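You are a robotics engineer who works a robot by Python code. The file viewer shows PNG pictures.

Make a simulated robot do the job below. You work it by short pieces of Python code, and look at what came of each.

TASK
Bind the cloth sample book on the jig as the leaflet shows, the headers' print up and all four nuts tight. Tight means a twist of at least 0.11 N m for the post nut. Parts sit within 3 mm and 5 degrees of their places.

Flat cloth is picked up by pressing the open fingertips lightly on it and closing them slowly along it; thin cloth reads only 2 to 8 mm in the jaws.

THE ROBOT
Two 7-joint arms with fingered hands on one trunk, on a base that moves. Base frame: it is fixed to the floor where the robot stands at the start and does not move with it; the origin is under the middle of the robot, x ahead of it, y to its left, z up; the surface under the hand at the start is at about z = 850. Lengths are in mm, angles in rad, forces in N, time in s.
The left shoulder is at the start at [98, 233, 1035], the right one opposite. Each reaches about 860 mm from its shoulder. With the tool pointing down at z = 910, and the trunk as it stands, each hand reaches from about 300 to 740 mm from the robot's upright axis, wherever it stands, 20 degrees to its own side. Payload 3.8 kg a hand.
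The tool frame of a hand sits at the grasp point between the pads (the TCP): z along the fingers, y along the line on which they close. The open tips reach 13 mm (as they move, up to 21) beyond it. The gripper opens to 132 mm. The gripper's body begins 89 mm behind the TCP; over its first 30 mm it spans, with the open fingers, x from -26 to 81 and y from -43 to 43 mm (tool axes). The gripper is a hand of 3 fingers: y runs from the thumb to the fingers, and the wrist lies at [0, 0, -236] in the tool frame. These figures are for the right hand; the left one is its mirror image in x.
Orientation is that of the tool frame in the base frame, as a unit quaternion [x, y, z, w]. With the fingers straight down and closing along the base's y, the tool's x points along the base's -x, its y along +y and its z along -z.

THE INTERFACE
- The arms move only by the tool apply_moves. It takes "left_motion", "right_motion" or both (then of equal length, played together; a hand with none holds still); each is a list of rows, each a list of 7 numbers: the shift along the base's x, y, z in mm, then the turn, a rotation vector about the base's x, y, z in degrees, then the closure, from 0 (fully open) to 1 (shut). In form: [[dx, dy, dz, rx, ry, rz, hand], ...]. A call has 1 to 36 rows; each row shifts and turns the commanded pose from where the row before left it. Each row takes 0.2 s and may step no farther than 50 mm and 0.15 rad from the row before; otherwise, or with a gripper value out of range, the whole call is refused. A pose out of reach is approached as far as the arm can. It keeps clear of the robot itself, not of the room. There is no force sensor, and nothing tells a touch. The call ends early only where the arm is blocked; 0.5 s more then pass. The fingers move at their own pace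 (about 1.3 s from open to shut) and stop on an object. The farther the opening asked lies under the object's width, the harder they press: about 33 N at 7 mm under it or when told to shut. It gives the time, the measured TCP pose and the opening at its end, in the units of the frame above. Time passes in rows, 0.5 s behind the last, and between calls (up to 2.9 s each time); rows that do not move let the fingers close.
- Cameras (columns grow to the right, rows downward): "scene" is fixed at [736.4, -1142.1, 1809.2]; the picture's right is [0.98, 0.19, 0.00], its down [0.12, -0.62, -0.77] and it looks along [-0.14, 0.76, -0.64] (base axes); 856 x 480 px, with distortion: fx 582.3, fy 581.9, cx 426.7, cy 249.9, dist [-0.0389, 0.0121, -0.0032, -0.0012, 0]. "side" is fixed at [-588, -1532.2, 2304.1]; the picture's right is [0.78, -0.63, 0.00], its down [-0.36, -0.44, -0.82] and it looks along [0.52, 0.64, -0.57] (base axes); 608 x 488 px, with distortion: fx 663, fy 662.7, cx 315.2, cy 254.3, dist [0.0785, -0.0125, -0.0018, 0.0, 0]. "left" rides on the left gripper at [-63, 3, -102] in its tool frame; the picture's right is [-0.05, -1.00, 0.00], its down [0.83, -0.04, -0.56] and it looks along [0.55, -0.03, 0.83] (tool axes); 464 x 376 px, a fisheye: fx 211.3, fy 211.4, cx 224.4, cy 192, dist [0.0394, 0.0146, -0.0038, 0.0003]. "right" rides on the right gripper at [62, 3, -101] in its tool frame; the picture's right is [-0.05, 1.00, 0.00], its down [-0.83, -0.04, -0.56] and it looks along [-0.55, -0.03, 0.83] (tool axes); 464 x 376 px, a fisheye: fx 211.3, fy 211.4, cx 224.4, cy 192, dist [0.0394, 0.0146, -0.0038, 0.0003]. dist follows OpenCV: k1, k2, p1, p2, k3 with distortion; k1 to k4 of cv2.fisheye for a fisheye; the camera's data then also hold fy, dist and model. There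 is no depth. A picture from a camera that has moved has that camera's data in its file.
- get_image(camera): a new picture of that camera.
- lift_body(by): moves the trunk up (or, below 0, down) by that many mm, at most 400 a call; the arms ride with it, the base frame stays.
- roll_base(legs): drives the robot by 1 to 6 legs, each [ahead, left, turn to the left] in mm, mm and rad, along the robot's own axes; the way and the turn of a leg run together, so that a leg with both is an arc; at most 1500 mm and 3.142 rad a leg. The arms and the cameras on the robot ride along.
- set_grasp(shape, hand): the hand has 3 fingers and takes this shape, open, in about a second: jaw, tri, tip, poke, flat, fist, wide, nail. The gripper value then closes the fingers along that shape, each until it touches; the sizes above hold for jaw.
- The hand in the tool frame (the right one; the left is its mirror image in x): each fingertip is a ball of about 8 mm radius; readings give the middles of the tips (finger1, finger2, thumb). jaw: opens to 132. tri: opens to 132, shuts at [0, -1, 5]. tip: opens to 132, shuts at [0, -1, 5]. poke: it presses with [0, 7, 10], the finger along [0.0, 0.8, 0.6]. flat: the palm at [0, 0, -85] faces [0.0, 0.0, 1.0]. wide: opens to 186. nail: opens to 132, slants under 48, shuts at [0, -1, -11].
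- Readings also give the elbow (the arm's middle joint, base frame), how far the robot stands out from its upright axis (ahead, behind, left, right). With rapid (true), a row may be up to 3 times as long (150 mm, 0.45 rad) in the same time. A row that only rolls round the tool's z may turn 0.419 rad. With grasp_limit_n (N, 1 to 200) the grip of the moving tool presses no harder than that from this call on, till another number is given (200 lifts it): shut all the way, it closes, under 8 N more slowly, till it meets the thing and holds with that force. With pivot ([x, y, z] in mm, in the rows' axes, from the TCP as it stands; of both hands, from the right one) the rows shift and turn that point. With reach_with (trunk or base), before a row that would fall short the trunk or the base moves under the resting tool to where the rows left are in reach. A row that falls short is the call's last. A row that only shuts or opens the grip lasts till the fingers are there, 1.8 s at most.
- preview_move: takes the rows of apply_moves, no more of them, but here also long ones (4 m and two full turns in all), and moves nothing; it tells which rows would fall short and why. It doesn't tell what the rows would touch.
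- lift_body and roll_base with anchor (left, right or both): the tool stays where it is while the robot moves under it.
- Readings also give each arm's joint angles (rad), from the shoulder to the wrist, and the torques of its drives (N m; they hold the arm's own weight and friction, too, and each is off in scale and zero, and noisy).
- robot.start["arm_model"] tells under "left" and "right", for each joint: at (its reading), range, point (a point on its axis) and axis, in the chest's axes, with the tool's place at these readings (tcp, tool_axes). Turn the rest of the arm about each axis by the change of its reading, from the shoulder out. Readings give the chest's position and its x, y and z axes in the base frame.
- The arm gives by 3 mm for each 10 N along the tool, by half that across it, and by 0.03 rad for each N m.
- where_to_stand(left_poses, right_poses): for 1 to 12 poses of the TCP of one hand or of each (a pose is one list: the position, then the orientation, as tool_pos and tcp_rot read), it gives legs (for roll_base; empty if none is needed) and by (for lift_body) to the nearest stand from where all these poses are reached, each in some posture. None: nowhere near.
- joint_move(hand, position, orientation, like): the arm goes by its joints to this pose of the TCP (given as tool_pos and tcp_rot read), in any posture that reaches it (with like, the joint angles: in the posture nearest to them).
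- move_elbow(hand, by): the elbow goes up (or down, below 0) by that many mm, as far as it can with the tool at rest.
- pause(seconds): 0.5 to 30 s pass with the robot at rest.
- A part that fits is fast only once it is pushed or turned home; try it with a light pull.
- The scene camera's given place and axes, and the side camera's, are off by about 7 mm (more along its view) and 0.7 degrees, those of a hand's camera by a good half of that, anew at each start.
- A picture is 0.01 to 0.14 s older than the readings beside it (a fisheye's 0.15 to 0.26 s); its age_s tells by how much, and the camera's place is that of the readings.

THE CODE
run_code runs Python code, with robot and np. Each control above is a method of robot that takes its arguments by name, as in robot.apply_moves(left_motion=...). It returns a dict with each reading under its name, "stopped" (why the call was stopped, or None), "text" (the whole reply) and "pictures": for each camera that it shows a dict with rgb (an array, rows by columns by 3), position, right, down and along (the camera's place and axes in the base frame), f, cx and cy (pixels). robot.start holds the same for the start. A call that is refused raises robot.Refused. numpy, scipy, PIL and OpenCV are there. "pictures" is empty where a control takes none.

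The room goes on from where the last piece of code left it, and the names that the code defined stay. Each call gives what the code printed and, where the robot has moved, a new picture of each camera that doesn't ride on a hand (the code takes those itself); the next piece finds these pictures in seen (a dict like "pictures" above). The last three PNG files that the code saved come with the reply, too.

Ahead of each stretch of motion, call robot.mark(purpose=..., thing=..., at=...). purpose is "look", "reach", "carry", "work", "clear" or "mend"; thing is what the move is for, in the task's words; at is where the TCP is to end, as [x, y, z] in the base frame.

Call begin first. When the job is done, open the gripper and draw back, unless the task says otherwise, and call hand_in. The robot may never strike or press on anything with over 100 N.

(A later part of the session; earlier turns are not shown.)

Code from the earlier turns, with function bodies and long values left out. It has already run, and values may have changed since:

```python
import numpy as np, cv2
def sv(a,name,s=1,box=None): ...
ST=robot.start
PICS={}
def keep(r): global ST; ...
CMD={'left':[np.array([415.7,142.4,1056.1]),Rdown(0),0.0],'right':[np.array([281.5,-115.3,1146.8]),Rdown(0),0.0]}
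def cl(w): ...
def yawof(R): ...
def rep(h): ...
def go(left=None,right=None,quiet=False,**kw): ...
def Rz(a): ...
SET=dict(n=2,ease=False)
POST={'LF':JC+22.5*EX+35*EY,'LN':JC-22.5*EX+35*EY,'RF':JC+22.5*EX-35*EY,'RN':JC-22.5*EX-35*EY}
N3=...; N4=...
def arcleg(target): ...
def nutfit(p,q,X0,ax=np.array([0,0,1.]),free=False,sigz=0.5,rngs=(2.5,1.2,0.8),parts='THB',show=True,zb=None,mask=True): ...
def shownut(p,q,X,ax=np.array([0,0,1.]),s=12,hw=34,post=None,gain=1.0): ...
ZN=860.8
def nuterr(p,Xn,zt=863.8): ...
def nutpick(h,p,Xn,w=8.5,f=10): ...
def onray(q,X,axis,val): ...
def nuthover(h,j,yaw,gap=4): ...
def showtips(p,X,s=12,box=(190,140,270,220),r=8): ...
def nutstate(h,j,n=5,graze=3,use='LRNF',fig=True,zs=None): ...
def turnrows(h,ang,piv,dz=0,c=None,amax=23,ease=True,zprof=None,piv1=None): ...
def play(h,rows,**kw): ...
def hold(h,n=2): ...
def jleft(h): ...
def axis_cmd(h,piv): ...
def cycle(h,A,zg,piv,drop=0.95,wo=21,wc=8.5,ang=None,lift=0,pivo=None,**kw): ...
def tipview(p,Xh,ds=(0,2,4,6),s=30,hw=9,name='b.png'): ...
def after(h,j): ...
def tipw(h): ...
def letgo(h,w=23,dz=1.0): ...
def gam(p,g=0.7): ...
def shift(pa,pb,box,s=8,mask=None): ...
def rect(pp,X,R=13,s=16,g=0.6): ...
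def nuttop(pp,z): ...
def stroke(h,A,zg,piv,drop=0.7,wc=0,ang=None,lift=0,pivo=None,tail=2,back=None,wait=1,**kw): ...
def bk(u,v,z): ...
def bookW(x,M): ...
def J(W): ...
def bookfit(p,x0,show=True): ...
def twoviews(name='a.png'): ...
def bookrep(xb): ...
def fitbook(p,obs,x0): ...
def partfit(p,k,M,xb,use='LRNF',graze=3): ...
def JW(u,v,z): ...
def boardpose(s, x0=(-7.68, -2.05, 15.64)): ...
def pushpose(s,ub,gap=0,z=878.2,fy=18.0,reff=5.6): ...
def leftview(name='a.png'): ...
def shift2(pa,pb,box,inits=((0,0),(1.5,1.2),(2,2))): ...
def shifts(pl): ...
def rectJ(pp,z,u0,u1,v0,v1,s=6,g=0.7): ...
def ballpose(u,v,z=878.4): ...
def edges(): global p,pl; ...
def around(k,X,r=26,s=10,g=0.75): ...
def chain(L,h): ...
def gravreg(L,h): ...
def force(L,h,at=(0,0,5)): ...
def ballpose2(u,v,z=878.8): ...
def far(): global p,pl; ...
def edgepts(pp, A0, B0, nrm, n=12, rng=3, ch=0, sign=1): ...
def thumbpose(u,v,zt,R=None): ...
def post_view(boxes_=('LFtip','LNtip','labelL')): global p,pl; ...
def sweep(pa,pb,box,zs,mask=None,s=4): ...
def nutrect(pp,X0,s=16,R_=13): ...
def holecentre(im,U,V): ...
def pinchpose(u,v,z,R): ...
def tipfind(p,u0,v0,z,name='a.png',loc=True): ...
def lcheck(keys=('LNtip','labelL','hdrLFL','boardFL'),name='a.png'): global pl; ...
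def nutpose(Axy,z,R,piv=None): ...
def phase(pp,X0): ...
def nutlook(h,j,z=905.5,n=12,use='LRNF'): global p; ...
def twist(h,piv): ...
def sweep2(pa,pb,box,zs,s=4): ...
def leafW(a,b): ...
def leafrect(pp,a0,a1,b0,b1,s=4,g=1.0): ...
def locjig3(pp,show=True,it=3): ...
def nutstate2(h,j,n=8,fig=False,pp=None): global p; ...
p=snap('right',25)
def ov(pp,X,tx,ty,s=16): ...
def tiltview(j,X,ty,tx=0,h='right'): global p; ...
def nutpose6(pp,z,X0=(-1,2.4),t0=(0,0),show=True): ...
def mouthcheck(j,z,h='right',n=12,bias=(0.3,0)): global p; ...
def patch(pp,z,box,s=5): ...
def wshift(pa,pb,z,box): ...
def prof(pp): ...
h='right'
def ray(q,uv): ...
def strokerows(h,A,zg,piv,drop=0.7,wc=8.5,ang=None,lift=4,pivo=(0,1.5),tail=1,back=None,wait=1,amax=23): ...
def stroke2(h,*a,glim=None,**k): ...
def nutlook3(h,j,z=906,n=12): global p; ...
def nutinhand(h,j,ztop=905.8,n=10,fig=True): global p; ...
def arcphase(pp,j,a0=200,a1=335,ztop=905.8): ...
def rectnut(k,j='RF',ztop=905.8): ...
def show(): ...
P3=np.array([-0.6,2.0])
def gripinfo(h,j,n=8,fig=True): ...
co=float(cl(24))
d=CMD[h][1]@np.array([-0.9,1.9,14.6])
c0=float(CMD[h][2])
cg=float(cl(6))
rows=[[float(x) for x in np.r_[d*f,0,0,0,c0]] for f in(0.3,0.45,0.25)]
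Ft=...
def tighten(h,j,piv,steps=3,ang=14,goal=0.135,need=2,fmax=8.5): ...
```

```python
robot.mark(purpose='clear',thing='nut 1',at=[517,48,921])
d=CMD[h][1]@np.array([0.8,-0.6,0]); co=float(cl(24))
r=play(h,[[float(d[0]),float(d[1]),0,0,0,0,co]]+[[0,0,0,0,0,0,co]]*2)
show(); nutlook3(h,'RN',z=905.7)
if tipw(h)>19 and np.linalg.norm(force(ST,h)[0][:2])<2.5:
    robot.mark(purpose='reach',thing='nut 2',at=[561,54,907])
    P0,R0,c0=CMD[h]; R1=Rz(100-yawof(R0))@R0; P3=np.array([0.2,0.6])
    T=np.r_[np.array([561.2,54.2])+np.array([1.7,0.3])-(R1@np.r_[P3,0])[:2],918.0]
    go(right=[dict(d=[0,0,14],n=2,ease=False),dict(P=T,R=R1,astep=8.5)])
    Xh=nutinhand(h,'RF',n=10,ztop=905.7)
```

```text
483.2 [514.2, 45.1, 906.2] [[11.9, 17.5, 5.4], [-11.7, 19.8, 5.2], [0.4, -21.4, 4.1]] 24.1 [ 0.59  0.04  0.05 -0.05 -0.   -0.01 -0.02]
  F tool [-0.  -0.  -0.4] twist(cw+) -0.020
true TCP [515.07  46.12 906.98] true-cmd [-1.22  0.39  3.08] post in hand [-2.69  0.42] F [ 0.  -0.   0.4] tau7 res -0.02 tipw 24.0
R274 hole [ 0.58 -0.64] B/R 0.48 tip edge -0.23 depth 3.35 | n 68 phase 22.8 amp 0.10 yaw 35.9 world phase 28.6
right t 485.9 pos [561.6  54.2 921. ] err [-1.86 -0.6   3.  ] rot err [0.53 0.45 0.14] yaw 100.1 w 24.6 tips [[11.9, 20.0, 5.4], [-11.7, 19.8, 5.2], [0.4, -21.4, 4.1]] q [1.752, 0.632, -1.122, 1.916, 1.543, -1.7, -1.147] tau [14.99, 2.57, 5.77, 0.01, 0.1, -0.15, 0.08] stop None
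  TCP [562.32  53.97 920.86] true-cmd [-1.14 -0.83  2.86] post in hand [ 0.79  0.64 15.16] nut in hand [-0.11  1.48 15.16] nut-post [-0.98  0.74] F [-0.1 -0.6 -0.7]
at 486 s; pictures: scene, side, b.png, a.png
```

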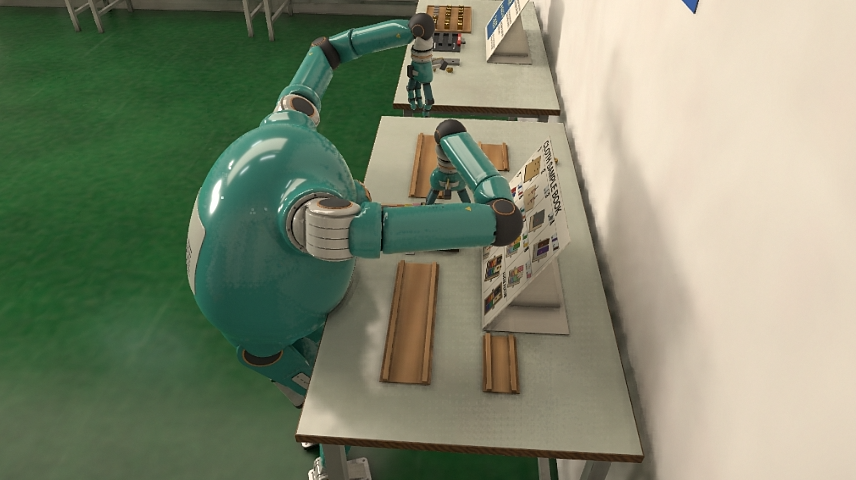

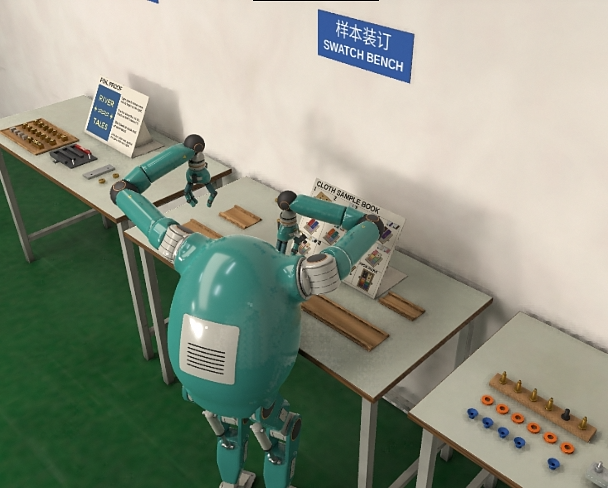

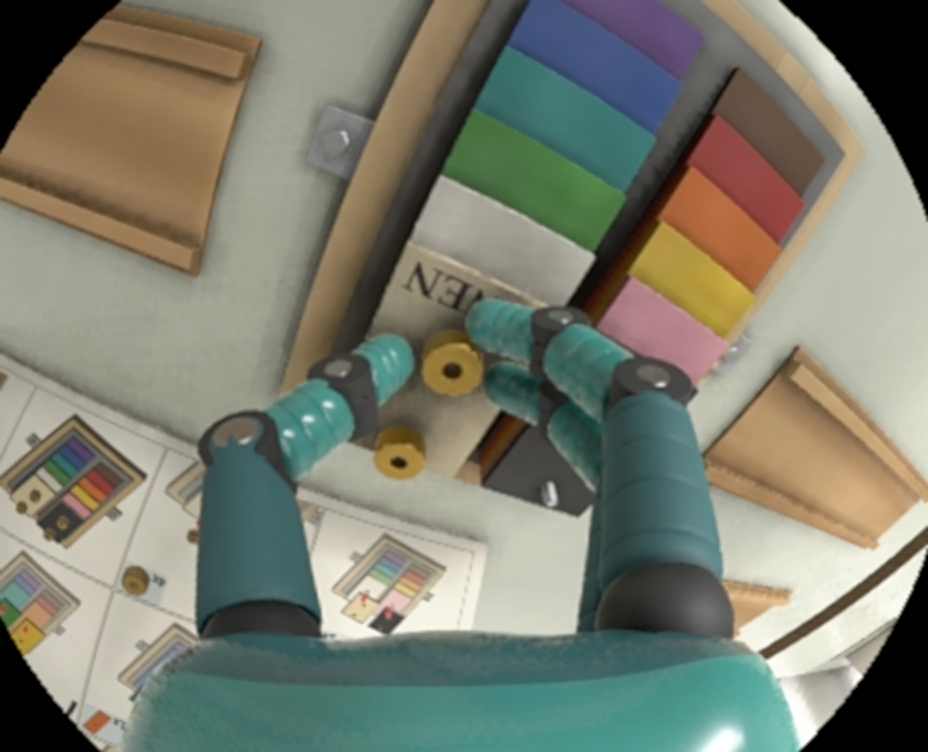

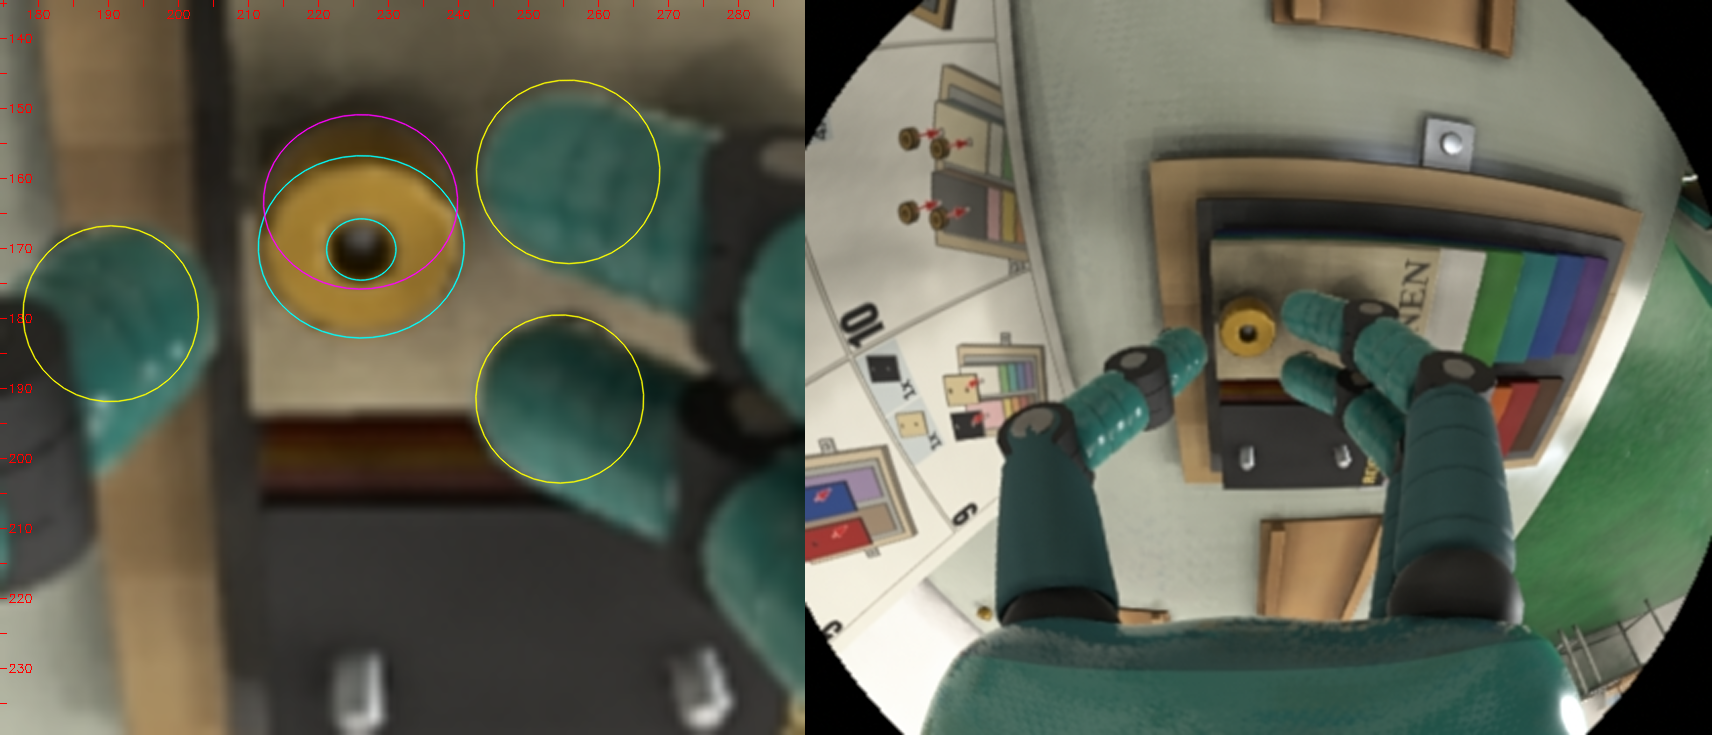

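```python
d=CMD[h][1]@np.array([-0.5,1.3,14.0]); c0=float(CMD[h][2]); cg=float(cl(6))
rows=[[float(x) for x in np.r_[d*f,0,0,0,c0]] for f in(0.3,0.45,0.25)]+[[0,0,0,0,0,0,c0]]+[[0,0,0,0,0,0,cg]]*4
r=play(h,rows,grasp_limit_n=15)
robot.mark(purpose='work',thing='nut 2: twist it tight',at=[561,54,907])
Xh,Ft,tw=gripinfo(h,'RF')
if np.linalg.norm(Ft[:2])<5:
    r=play(h,turnrows(h,-22,np.array([-0.5,2.2]),amax=8,ease=False))
    Xh,Ft,tw=gripinfo(h,'RF')
    if np.linalg.norm(Ft[:2])<7: tighten(h,'RF',(-0.5,2.2),steps=3,goal=0.16,need=1)
```

```text
TCP [561.61  54.32 905.92] true-cmd [-0.48 -0.75  1.92] post in hand [1.1  0.1  0.11] nut in hand [0.4  0.91 0.11] nut-post [-0.91  0.56] F [-2.2 -1.   0.7]
  t 488.5 w 12.3 tips [[12.1, 11.1, 3.8], [-12.3, 10.8, 5.0], [0.3, -15.5, 4.0]] dist [15.5 16.1 16.4] r [-0.23 -0.6   0.07  0.64  0.58  0.11  0.02]
  F tool [ 0.6  2.3 -0.7] twist(cw+) 0.020
  TCP [561.41  52.91 906.05] true-cmd [-0.47 -1.32  2.05] post in hand [-0.35 -0.22  0.25] nut in hand [-0.62  0.53  0.25] nut-post [-0.68  0.42] F [-2.1  1.   1.4]
  t 489.6 w 11.0 tips [[12.6, 9.6, 3.6], [-12.3, 10.8, 5.0], [0.3, -15.5, 4.0]] dist [16.  15.6 16.1] r [ 0.24 -0.31  0.74  0.39  0.29  0.49  0.04]
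  F tool [-0.5  2.3 -1.4] twist(cw+) 0.041
  TCP [561.14  52.76 905.95] true-cmd [-0.46 -1.01  1.95] post in hand [-0.66 -0.31  0.15] nut in hand [-0.75  0.95  0.15] nut-post [-1.09  0.63] F [-3.2  1.6 -0.3]
  t 490.5 w 11.9 tips [[11.7, 8.7, 2.7], [-12.3, 10.8, 5.0], [-0.3, -15.3, 2.9]] dist [14.7 15.2 16.3] r [-0.11 -1.8   0.35  0.39  0.42  0.77  0.1 ]
  F tool [-0.   3.6  0.3] twist(cw+) 0.103
  TCP [560.99  51.75 906.03] true-cmd [-0.2  -1.64  2.03] post in hand [-1.58  0.39  0.24] nut in hand [-1.64  1.51  0.25] nut-post [-0.82  0.76] F [-4.6  1.9  2. ]
  t 491.4 w 12.6 tips [[11.9, 8.2, 3.4], [-11.7, 12.1, 5.3], [-0.3, -15.3, 2.9]] dist [15.1 14.6 16.9] r [ 0.48 -1.33  1.11  1.13  0.63  1.01  0.09]
  F tool [ 1.5  4.8 -2. ] twist(cw+) 0.100
  TCP [559.39  51.43 906.02] true-cmd [-1.33 -1.67  2.02] post in hand [-2.92  0.04  0.23] nut in hand [-2.59  1.17  0.23] nut-post [-0.94  0.71] F [-1.1  1.8  1.9]
  t 492.2 w 12.0 tips [[11.8, 7.2, 2.5], [-11.5, 14.3, 4.5], [0.6, -13.8, 3.2]] dist [15.6 15.9 15.3] r [ 1.03 -0.58  0.97 -0.1  -0.02  0.5   0.09]
  F tool [-0.2  2.1 -1.9] twist(cw+) 0.095
[np.float64(0.103), np.float64(0.1), np.float64(0.095)]
at 492 s; pictures: scene, side, a.png, b.png
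```

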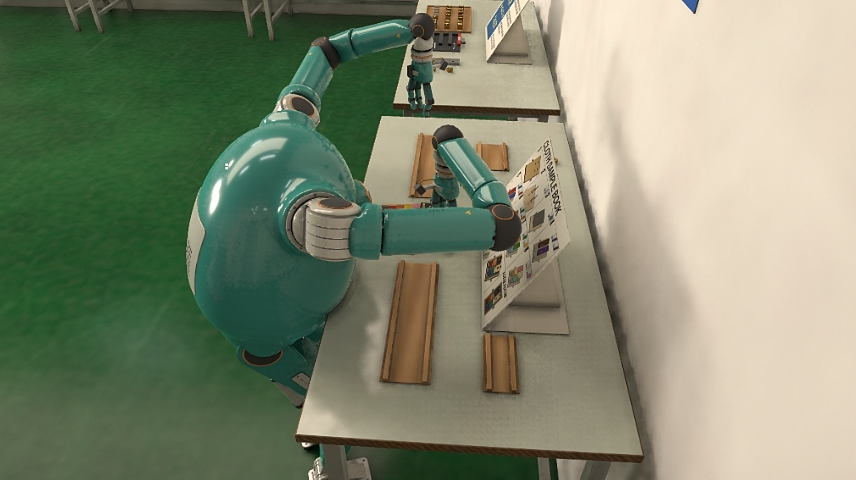

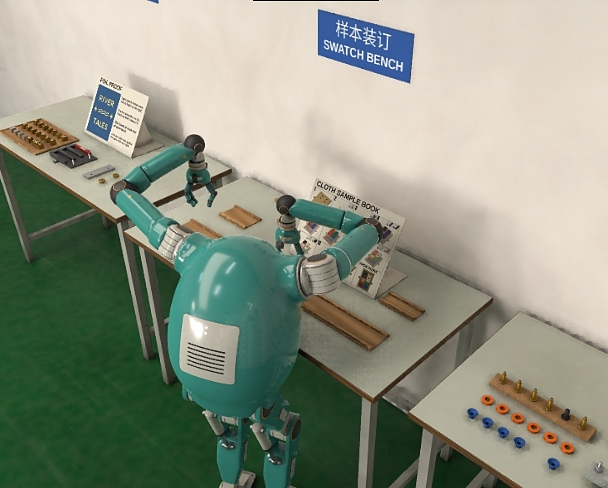

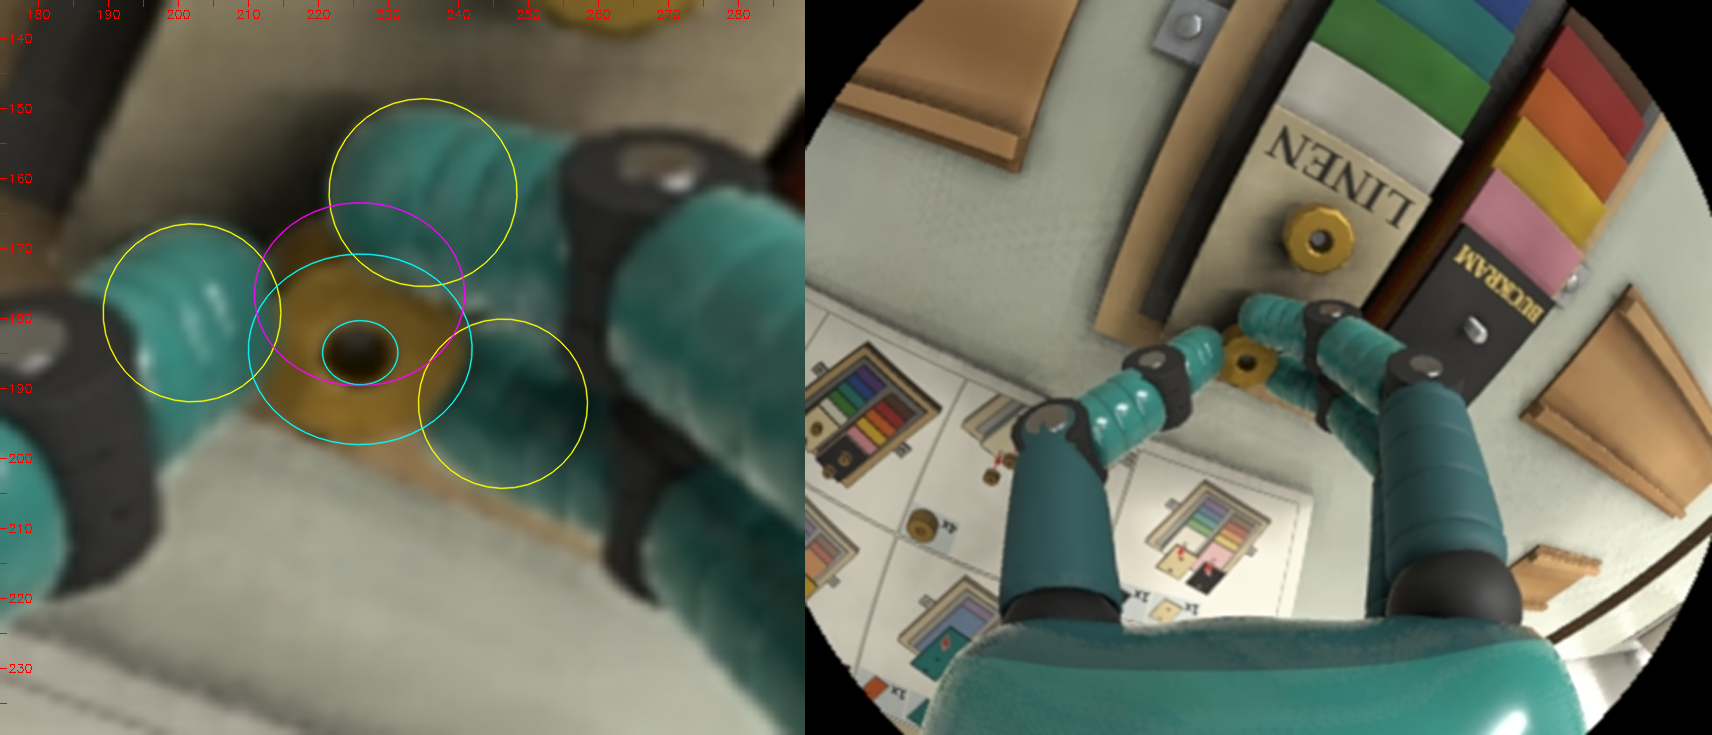

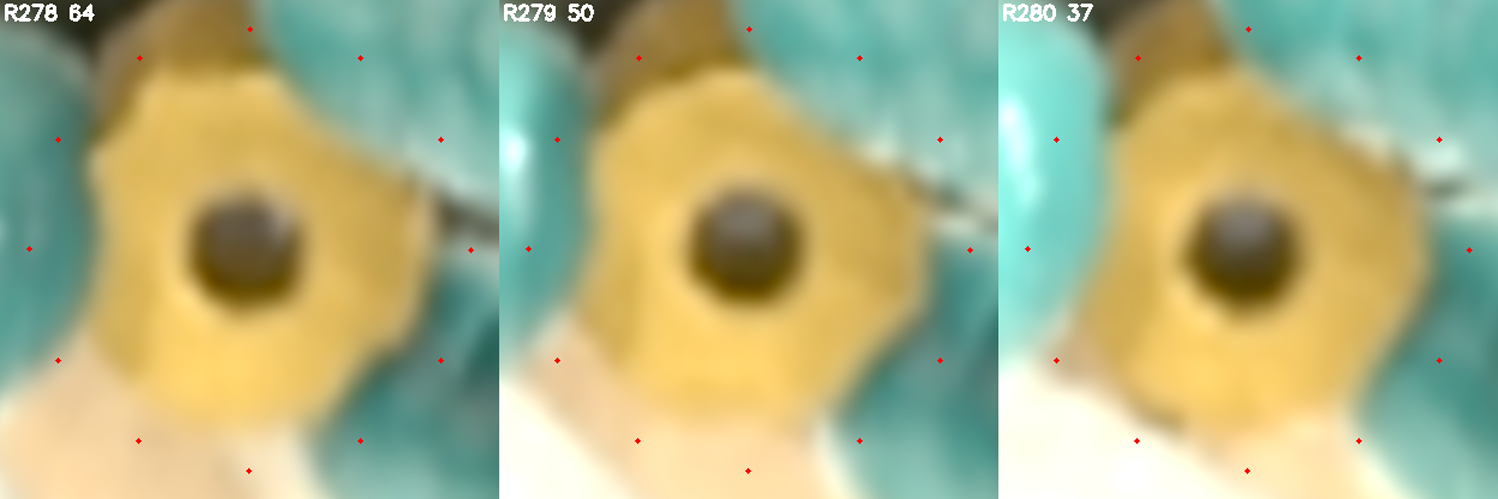

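```python
cg2=float(cl(4.5))
r=play(h,[[0,0,0,0,0,0,cg2]]*3,grasp_limit_n=21)
Xh,Ft,tw=gripinfo(h,'RF')
```

```text
TCP [559.4   51.43 906.36] true-cmd [-1.33 -1.68  2.36] post in hand [-2.91  0.08  0.56] nut in hand [-2.51  1.41  0.56] nut-post [-1.11  0.83] F [-1.3  2.5  1.7]
  t 493.0 w 11.2 tips [[12.9, 5.9, 2.3], [-12.0, 12.8, 5.0], [0.6, -13.8, 3.2]] dist [16.1 14.8 15.5] r [ 0.94 -0.29  1.07  0.14 -0.08  0.69  0.08]
  F tool [-0.4  2.8 -1.7] twist(cw+) 0.086
at 493 s; pictures: scene, side, a.png
```

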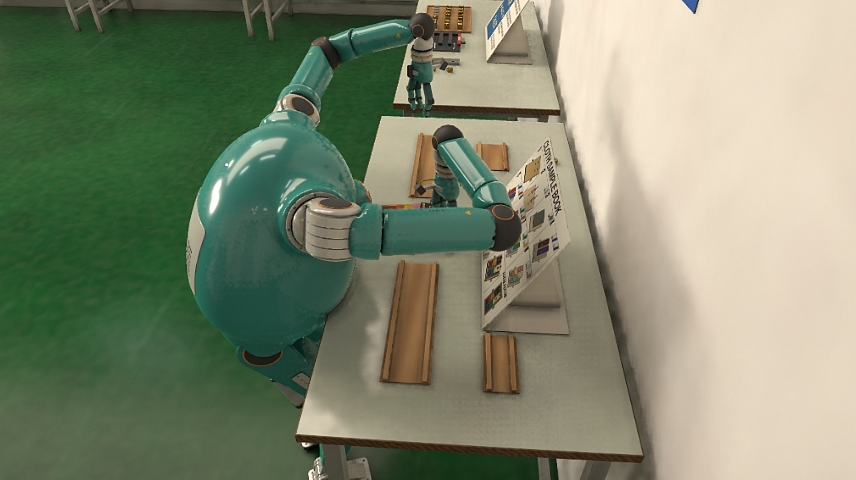

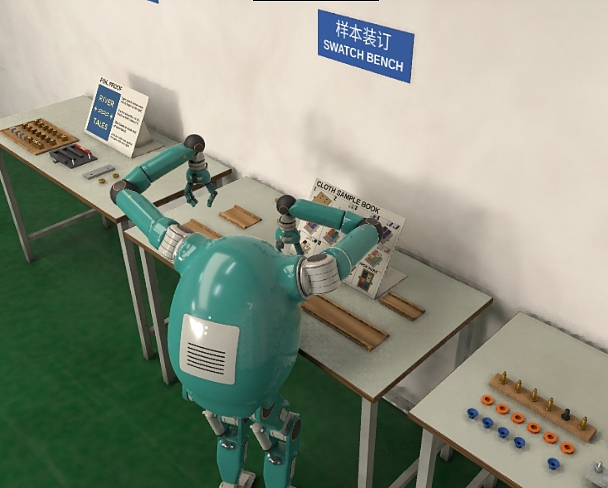

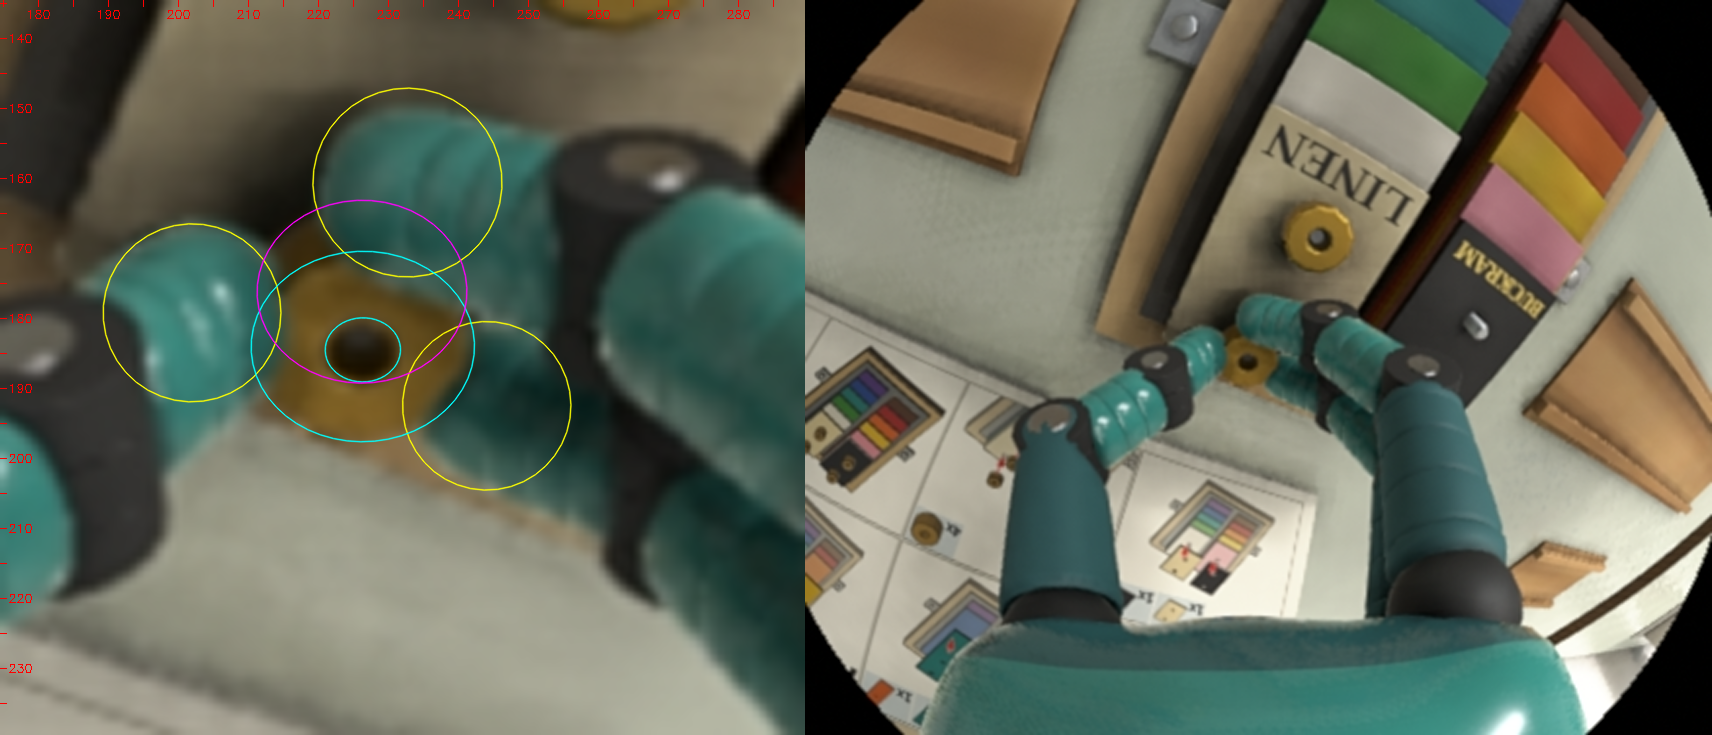

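```python
tighten(h,'RF',(-0.5,2.2),steps=3,ang=12,goal=0.15,need=2,fmax=7.5)
```

```text
TCP [560.11  51.23 906.35] true-cmd [-0.17 -1.73  2.35] post in hand [-2.26  1.16  0.56] nut in hand [-2.81  2.13  0.56] nut-post [0.1  1.11] F [-2.3  2.7  2.2]
  t 493.9 w 10.7 tips [[12.8, 4.5, 3.4], [-12.0, 12.8, 5.0], [0.1, -12.5, 3.3]] dist [15.8 14.1 14.9] r [ 1.33 -1.4   1.26  0.45  0.06  0.86  0.14]
  F tool [ 1.   3.4 -2.2] twist(cw+) 0.152
  TCP [559.13  51.03 906.17] true-cmd [-0.68 -1.89  2.17] post in hand [-2.99  1.56  0.39] nut in hand [-2.81  2.27  0.39] nut-post [-0.33  0.65] F [-0.8  5.   0.7]
  t 494.8 w 9.6 tips [[12.2, 3.7, 3.1], [-12.6, 14.3, 5.8], [0.1, -12.5, 3.3]] dist [15.1 15.5 15.1] r [ 0.87 -0.67  1.29 -0.63 -0.52  1.12  0.17]
  F tool [-0.3  5.1 -0.7] twist(cw+) 0.184
[np.float64(0.152), np.float64(0.184)]
at 495 s; pictures: scene, side, a.png, b.png
```

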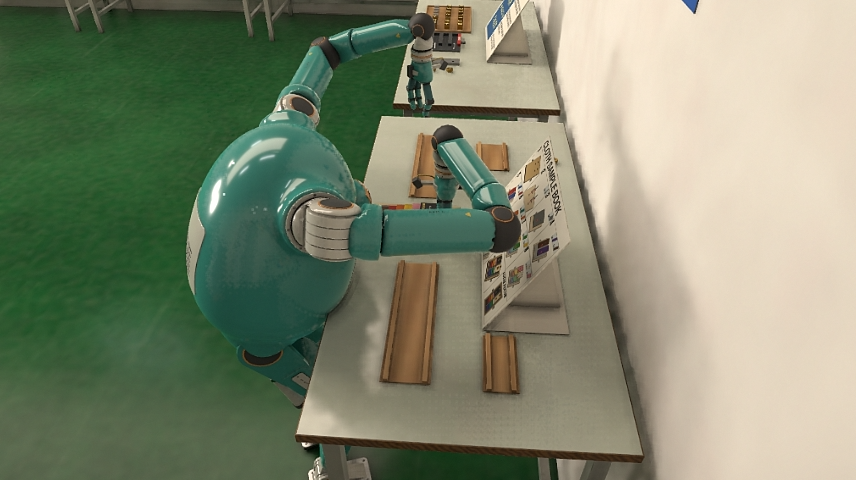

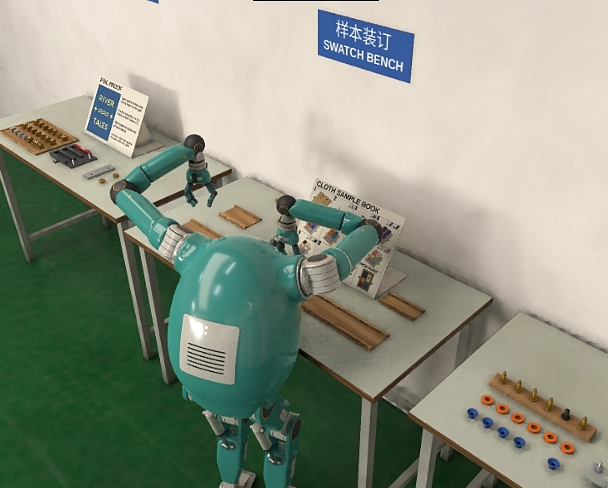

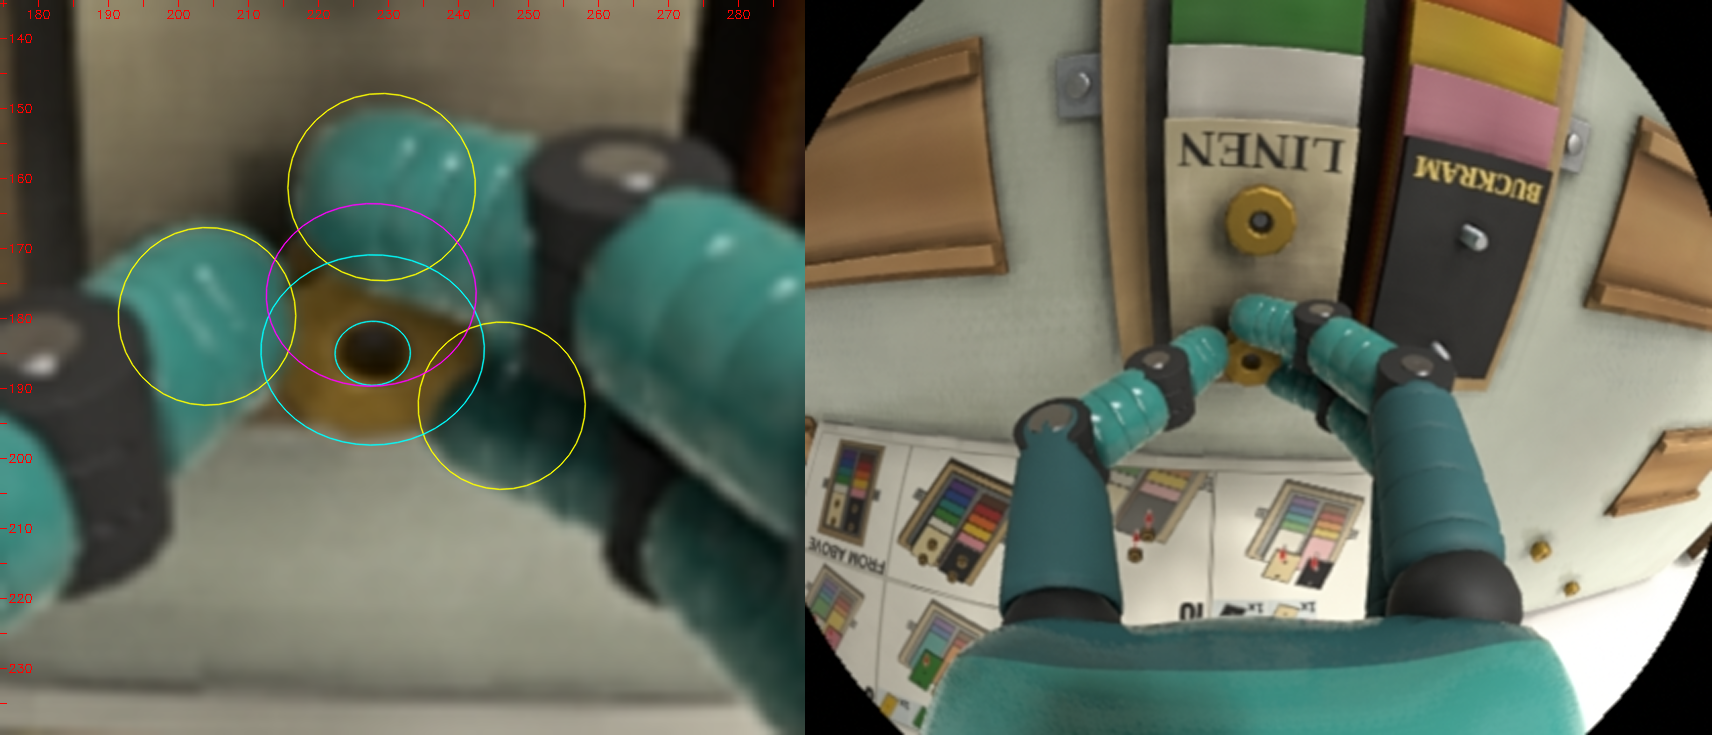

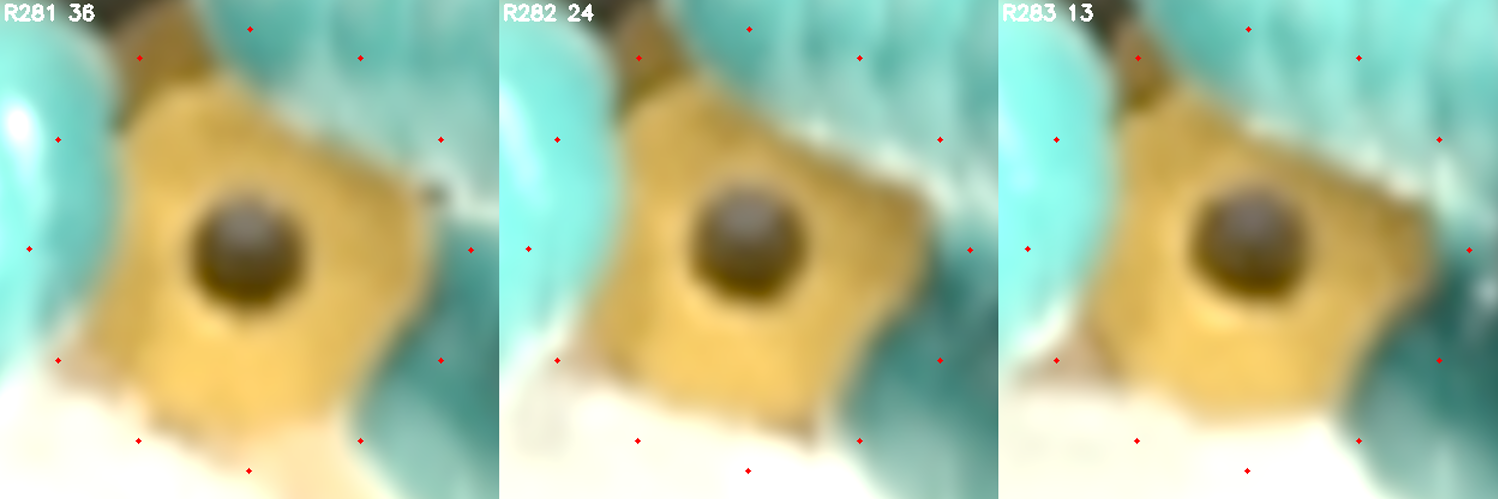

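```python
robot.mark(purpose='clear',thing='nut 2',at=[561,54,930])
d=CMD[h][1]@np.array([2.2,-1.6,0]); co=float(cl(24)); cg=float(CMD[h][2])
r=play(h,[[float(d[0]),float(d[1]),0,0,0,0,cg],[0,0,0,0,0,0,co]]+[[0,0,0,0,0,0,co]]*2,grasp_limit_n=10)
show(); nutlook3(h,'RF',z=905.7); lcheck()
print(N3,N4,ZN,SET if 'SET' in globals() else None)
```

```text
496.5 [556.6, 50.3, 906.8] [[12.1, 19.1, 5.5], [-12.5, 20.7, 5.6], [-0.2, -21.6, 4.0]] 24.5 [ 0.23  0.64  0.15  0.09 -0.01  0.01 -0.01]
  F tool [-0.   0.  -0.5] twist(cw+) -0.010
true TCP [556.55  50.84 906.43] true-cmd [-1.43 -0.06  2.43] post in hand [-5.53  1.26] F [0.  0.  0.5] tau7 res -0.01 tipw 25.5
R284 hole [0.94 0.28] B/R 0.74 tip edge -0.09 depth 3.41 | n 53 phase 15.6 amp 0.06 yaw 11.9 world phase 27.5
LNtip [-0.31  0.14]
labelL [-0.34 -0.27]
hdrLFL [-0.62 -0.14]
boardFL [-0.24 -0.28]
[841.  498.6 864. ] [744.8 356.3 864. ] 860.8 {'n': 2, 'ease': False}
at 497 s; pictures: scene, side, b.png, a.png
```

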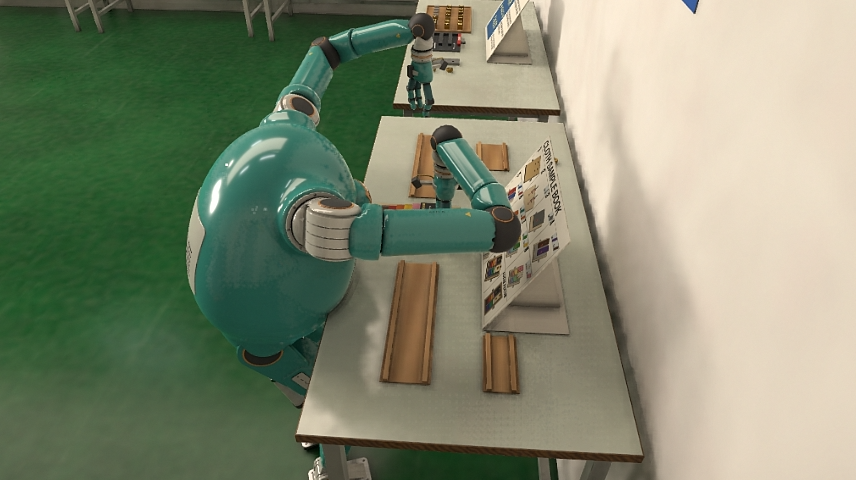

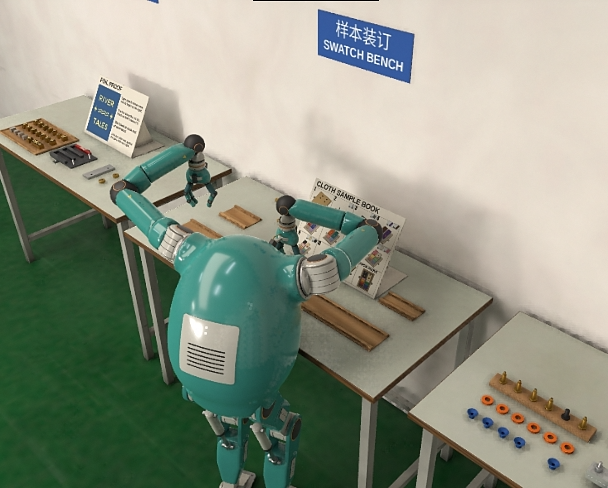

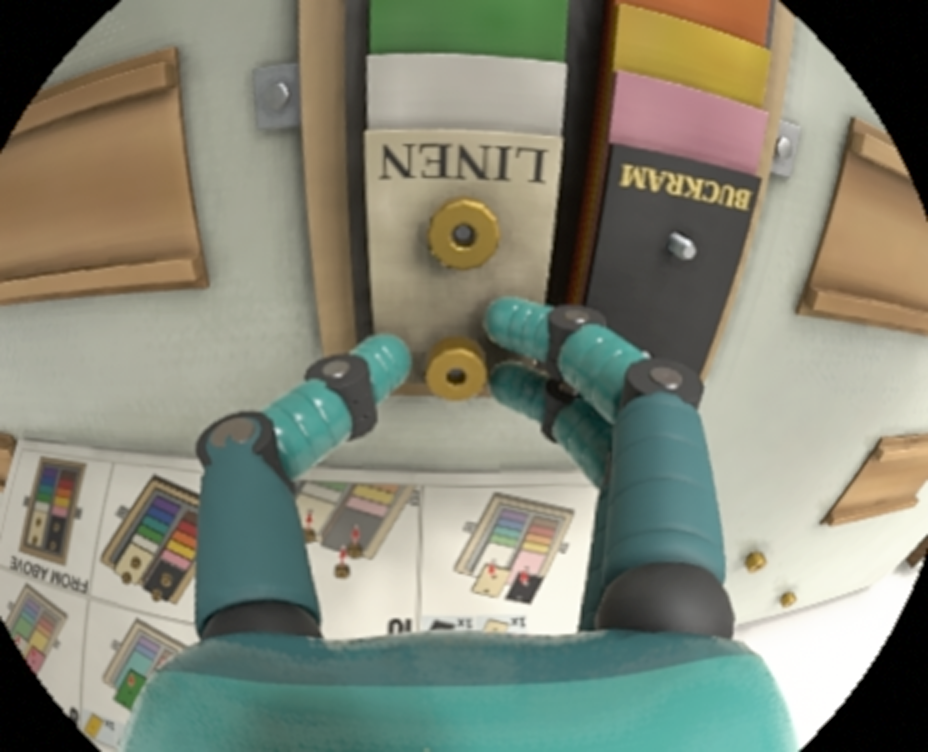

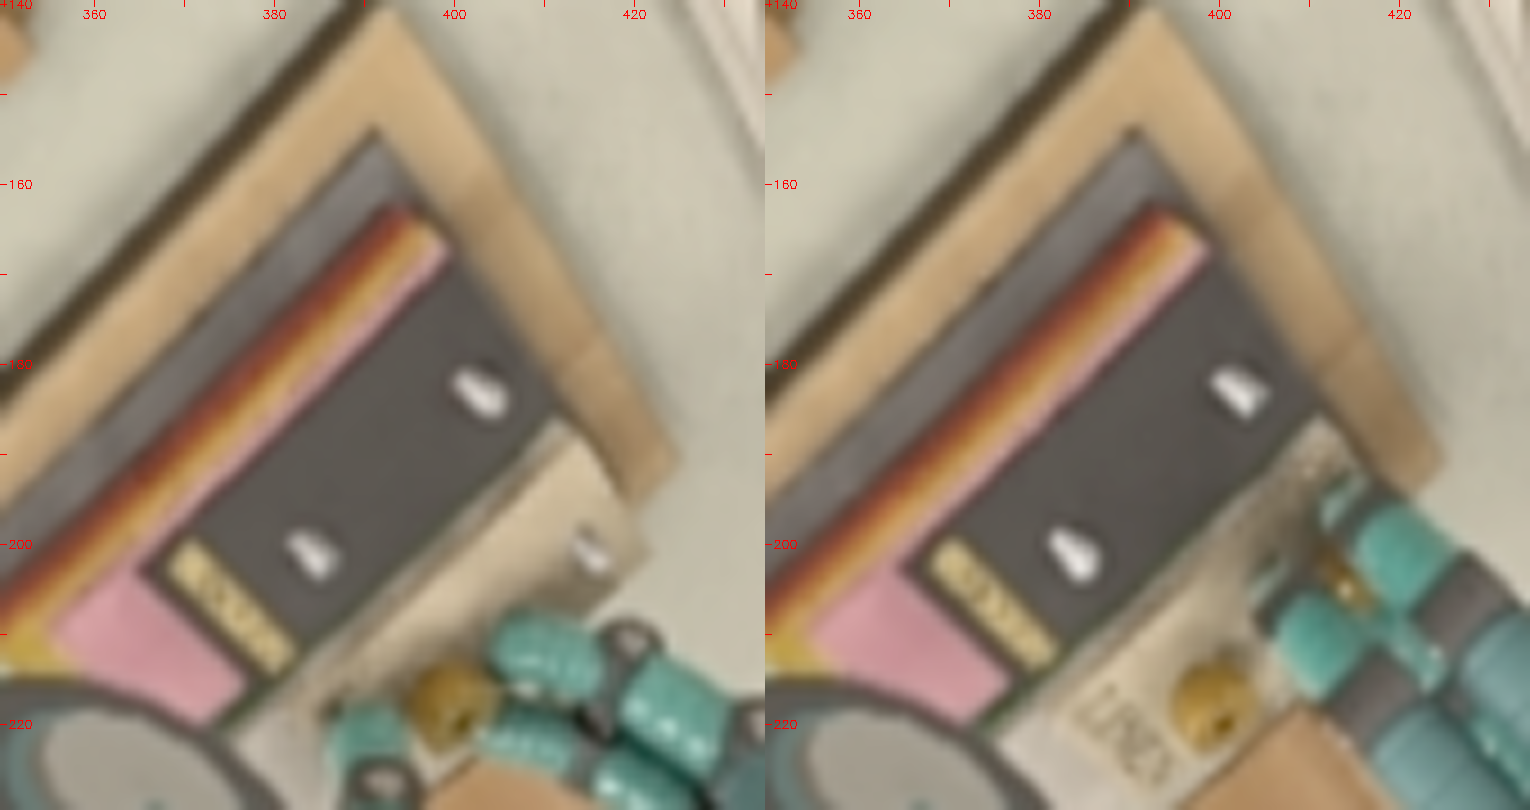

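```python
robot.mark(purpose='clear',thing='nut 2',at=[545,50,990])
go(right=[dict(d=[-1,0,20],n=2,ease=False),dict(d=[-12,0,62],n=2,ease=False)])
leg=arcleg((150,300,-0.524)); print(leg, ST['robot x, y, heading'])
th0=ST['robot x, y, heading'][2]
robot.mark(purpose='reach',thing='nut 4',at=[745,356,884])
r=keep(robot.roll_base(legs=[leg])); print(r['stopped'], r['robot x, y, heading'], r['clock'])
dth=np.degrees(ST['robot x, y, heading'][2]-th0)
old={k:list(v) for k,v in CMD.items()}
for hh in('left','right'):
    CMD[hh]=[np.array(ST[hh+'_tool_pos'],float),Rz(dth)@old[hh][1],old[hh][2]]; rep(hh)
print(ST['text'][-700:])
```

```text
right t 497.8 pos [543.2  49.4 989.2] err [-1.78 -1.5   3.2 ] rot err [ 0.38 -0.31 -0.07] yaw 11.9 w 24.4 tips [[12.1, 19.1, 5.5], [-12.5, 20.7, 5.6], [-0.2, -21.6, 4.0]] q [1.939, 0.66, -1.115, 1.936, 1.73, -1.709, 0.461] tau [14.23, 3.15, 6.37, -0.95, 0.1, -0.07, 0.02] stop None
[-82.69641611531506, 471.85840063544157, -1.05] [229.4, -150.4, 0.526]
None [143.2, 301.5, -0.523] 502.7
left t 502.7 pos [ 726.5  405.3 1040.9] err [0. 0. 0.] rot err [-0.14 -0.09 -0.01] yaw -22.7 w 40.3 tips [[-11.1, 28.6, 5.1], [11.8, 27.5, 4.7], [0.0, -29.0, 3.8]] q [1.391, 1.557, -0.614, 1.784, -1.372, 1.897, -0.801] tau [7.02, 10.43, 3.71, -1.24, 0.0, -0.06, -0.04] stop None
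right t 502.7 pos [476.7 125.3 990.3] err [0. 0. 0.] rot err [-0.35 -0.22 -0.16] yaw -48.3 w 24.4 tips [[12.1, 19.1, 5.5], [-12.5, 20.7, 5.6], [-0.2, -21.6, 4.0]] q [1.941, 0.656, -1.117, 1.932, 1.731, -1.714, 0.463] tau [14.36, 3.4, 6.06, -0.77, -0.02, -0.03, 0.04] stop None
 -0.04]
left_elbow: [590.3, 651.3, 1175.5]
right_tool_pos: [476.7, 125.3, 990.3]
right_tcp_rot: [0.409, 0.913, -0.002, 0.003]
right_grip_width: 24.4
right_shape: jaw
right_fingertips: [[12.1, 19.1, 5.5], [-12.5, 20.7, 5.6], [-0.2, -21.6, 4.0]]
right_joint angles: [1.941, 0.656, -1.117, 1.932, 1.731, -1.714, 0.463]
right_joint torques: [14.36, 3.4, 6.06, -0.77, -0.02, -0.03, 0.04]
right_elbow: [339.4, -135.2, 1178.1]
trunk travel left (down, up): [-426.0, 56.0]
robot x, y, heading: [143.2, 301.5, -0.523]
stands out: [537.0, 280.0, 592.0, 340.0]
chest position: [166.2, 290.0, 1129.1]
chest axes: [[0.8137, -0.4709, -0.3408], [0.5009, 0.8655, -0.0001], [0.2951, -0.1706, 0.9401]]
cut short: leg 1
at 503 s; pictures: scene, side
```

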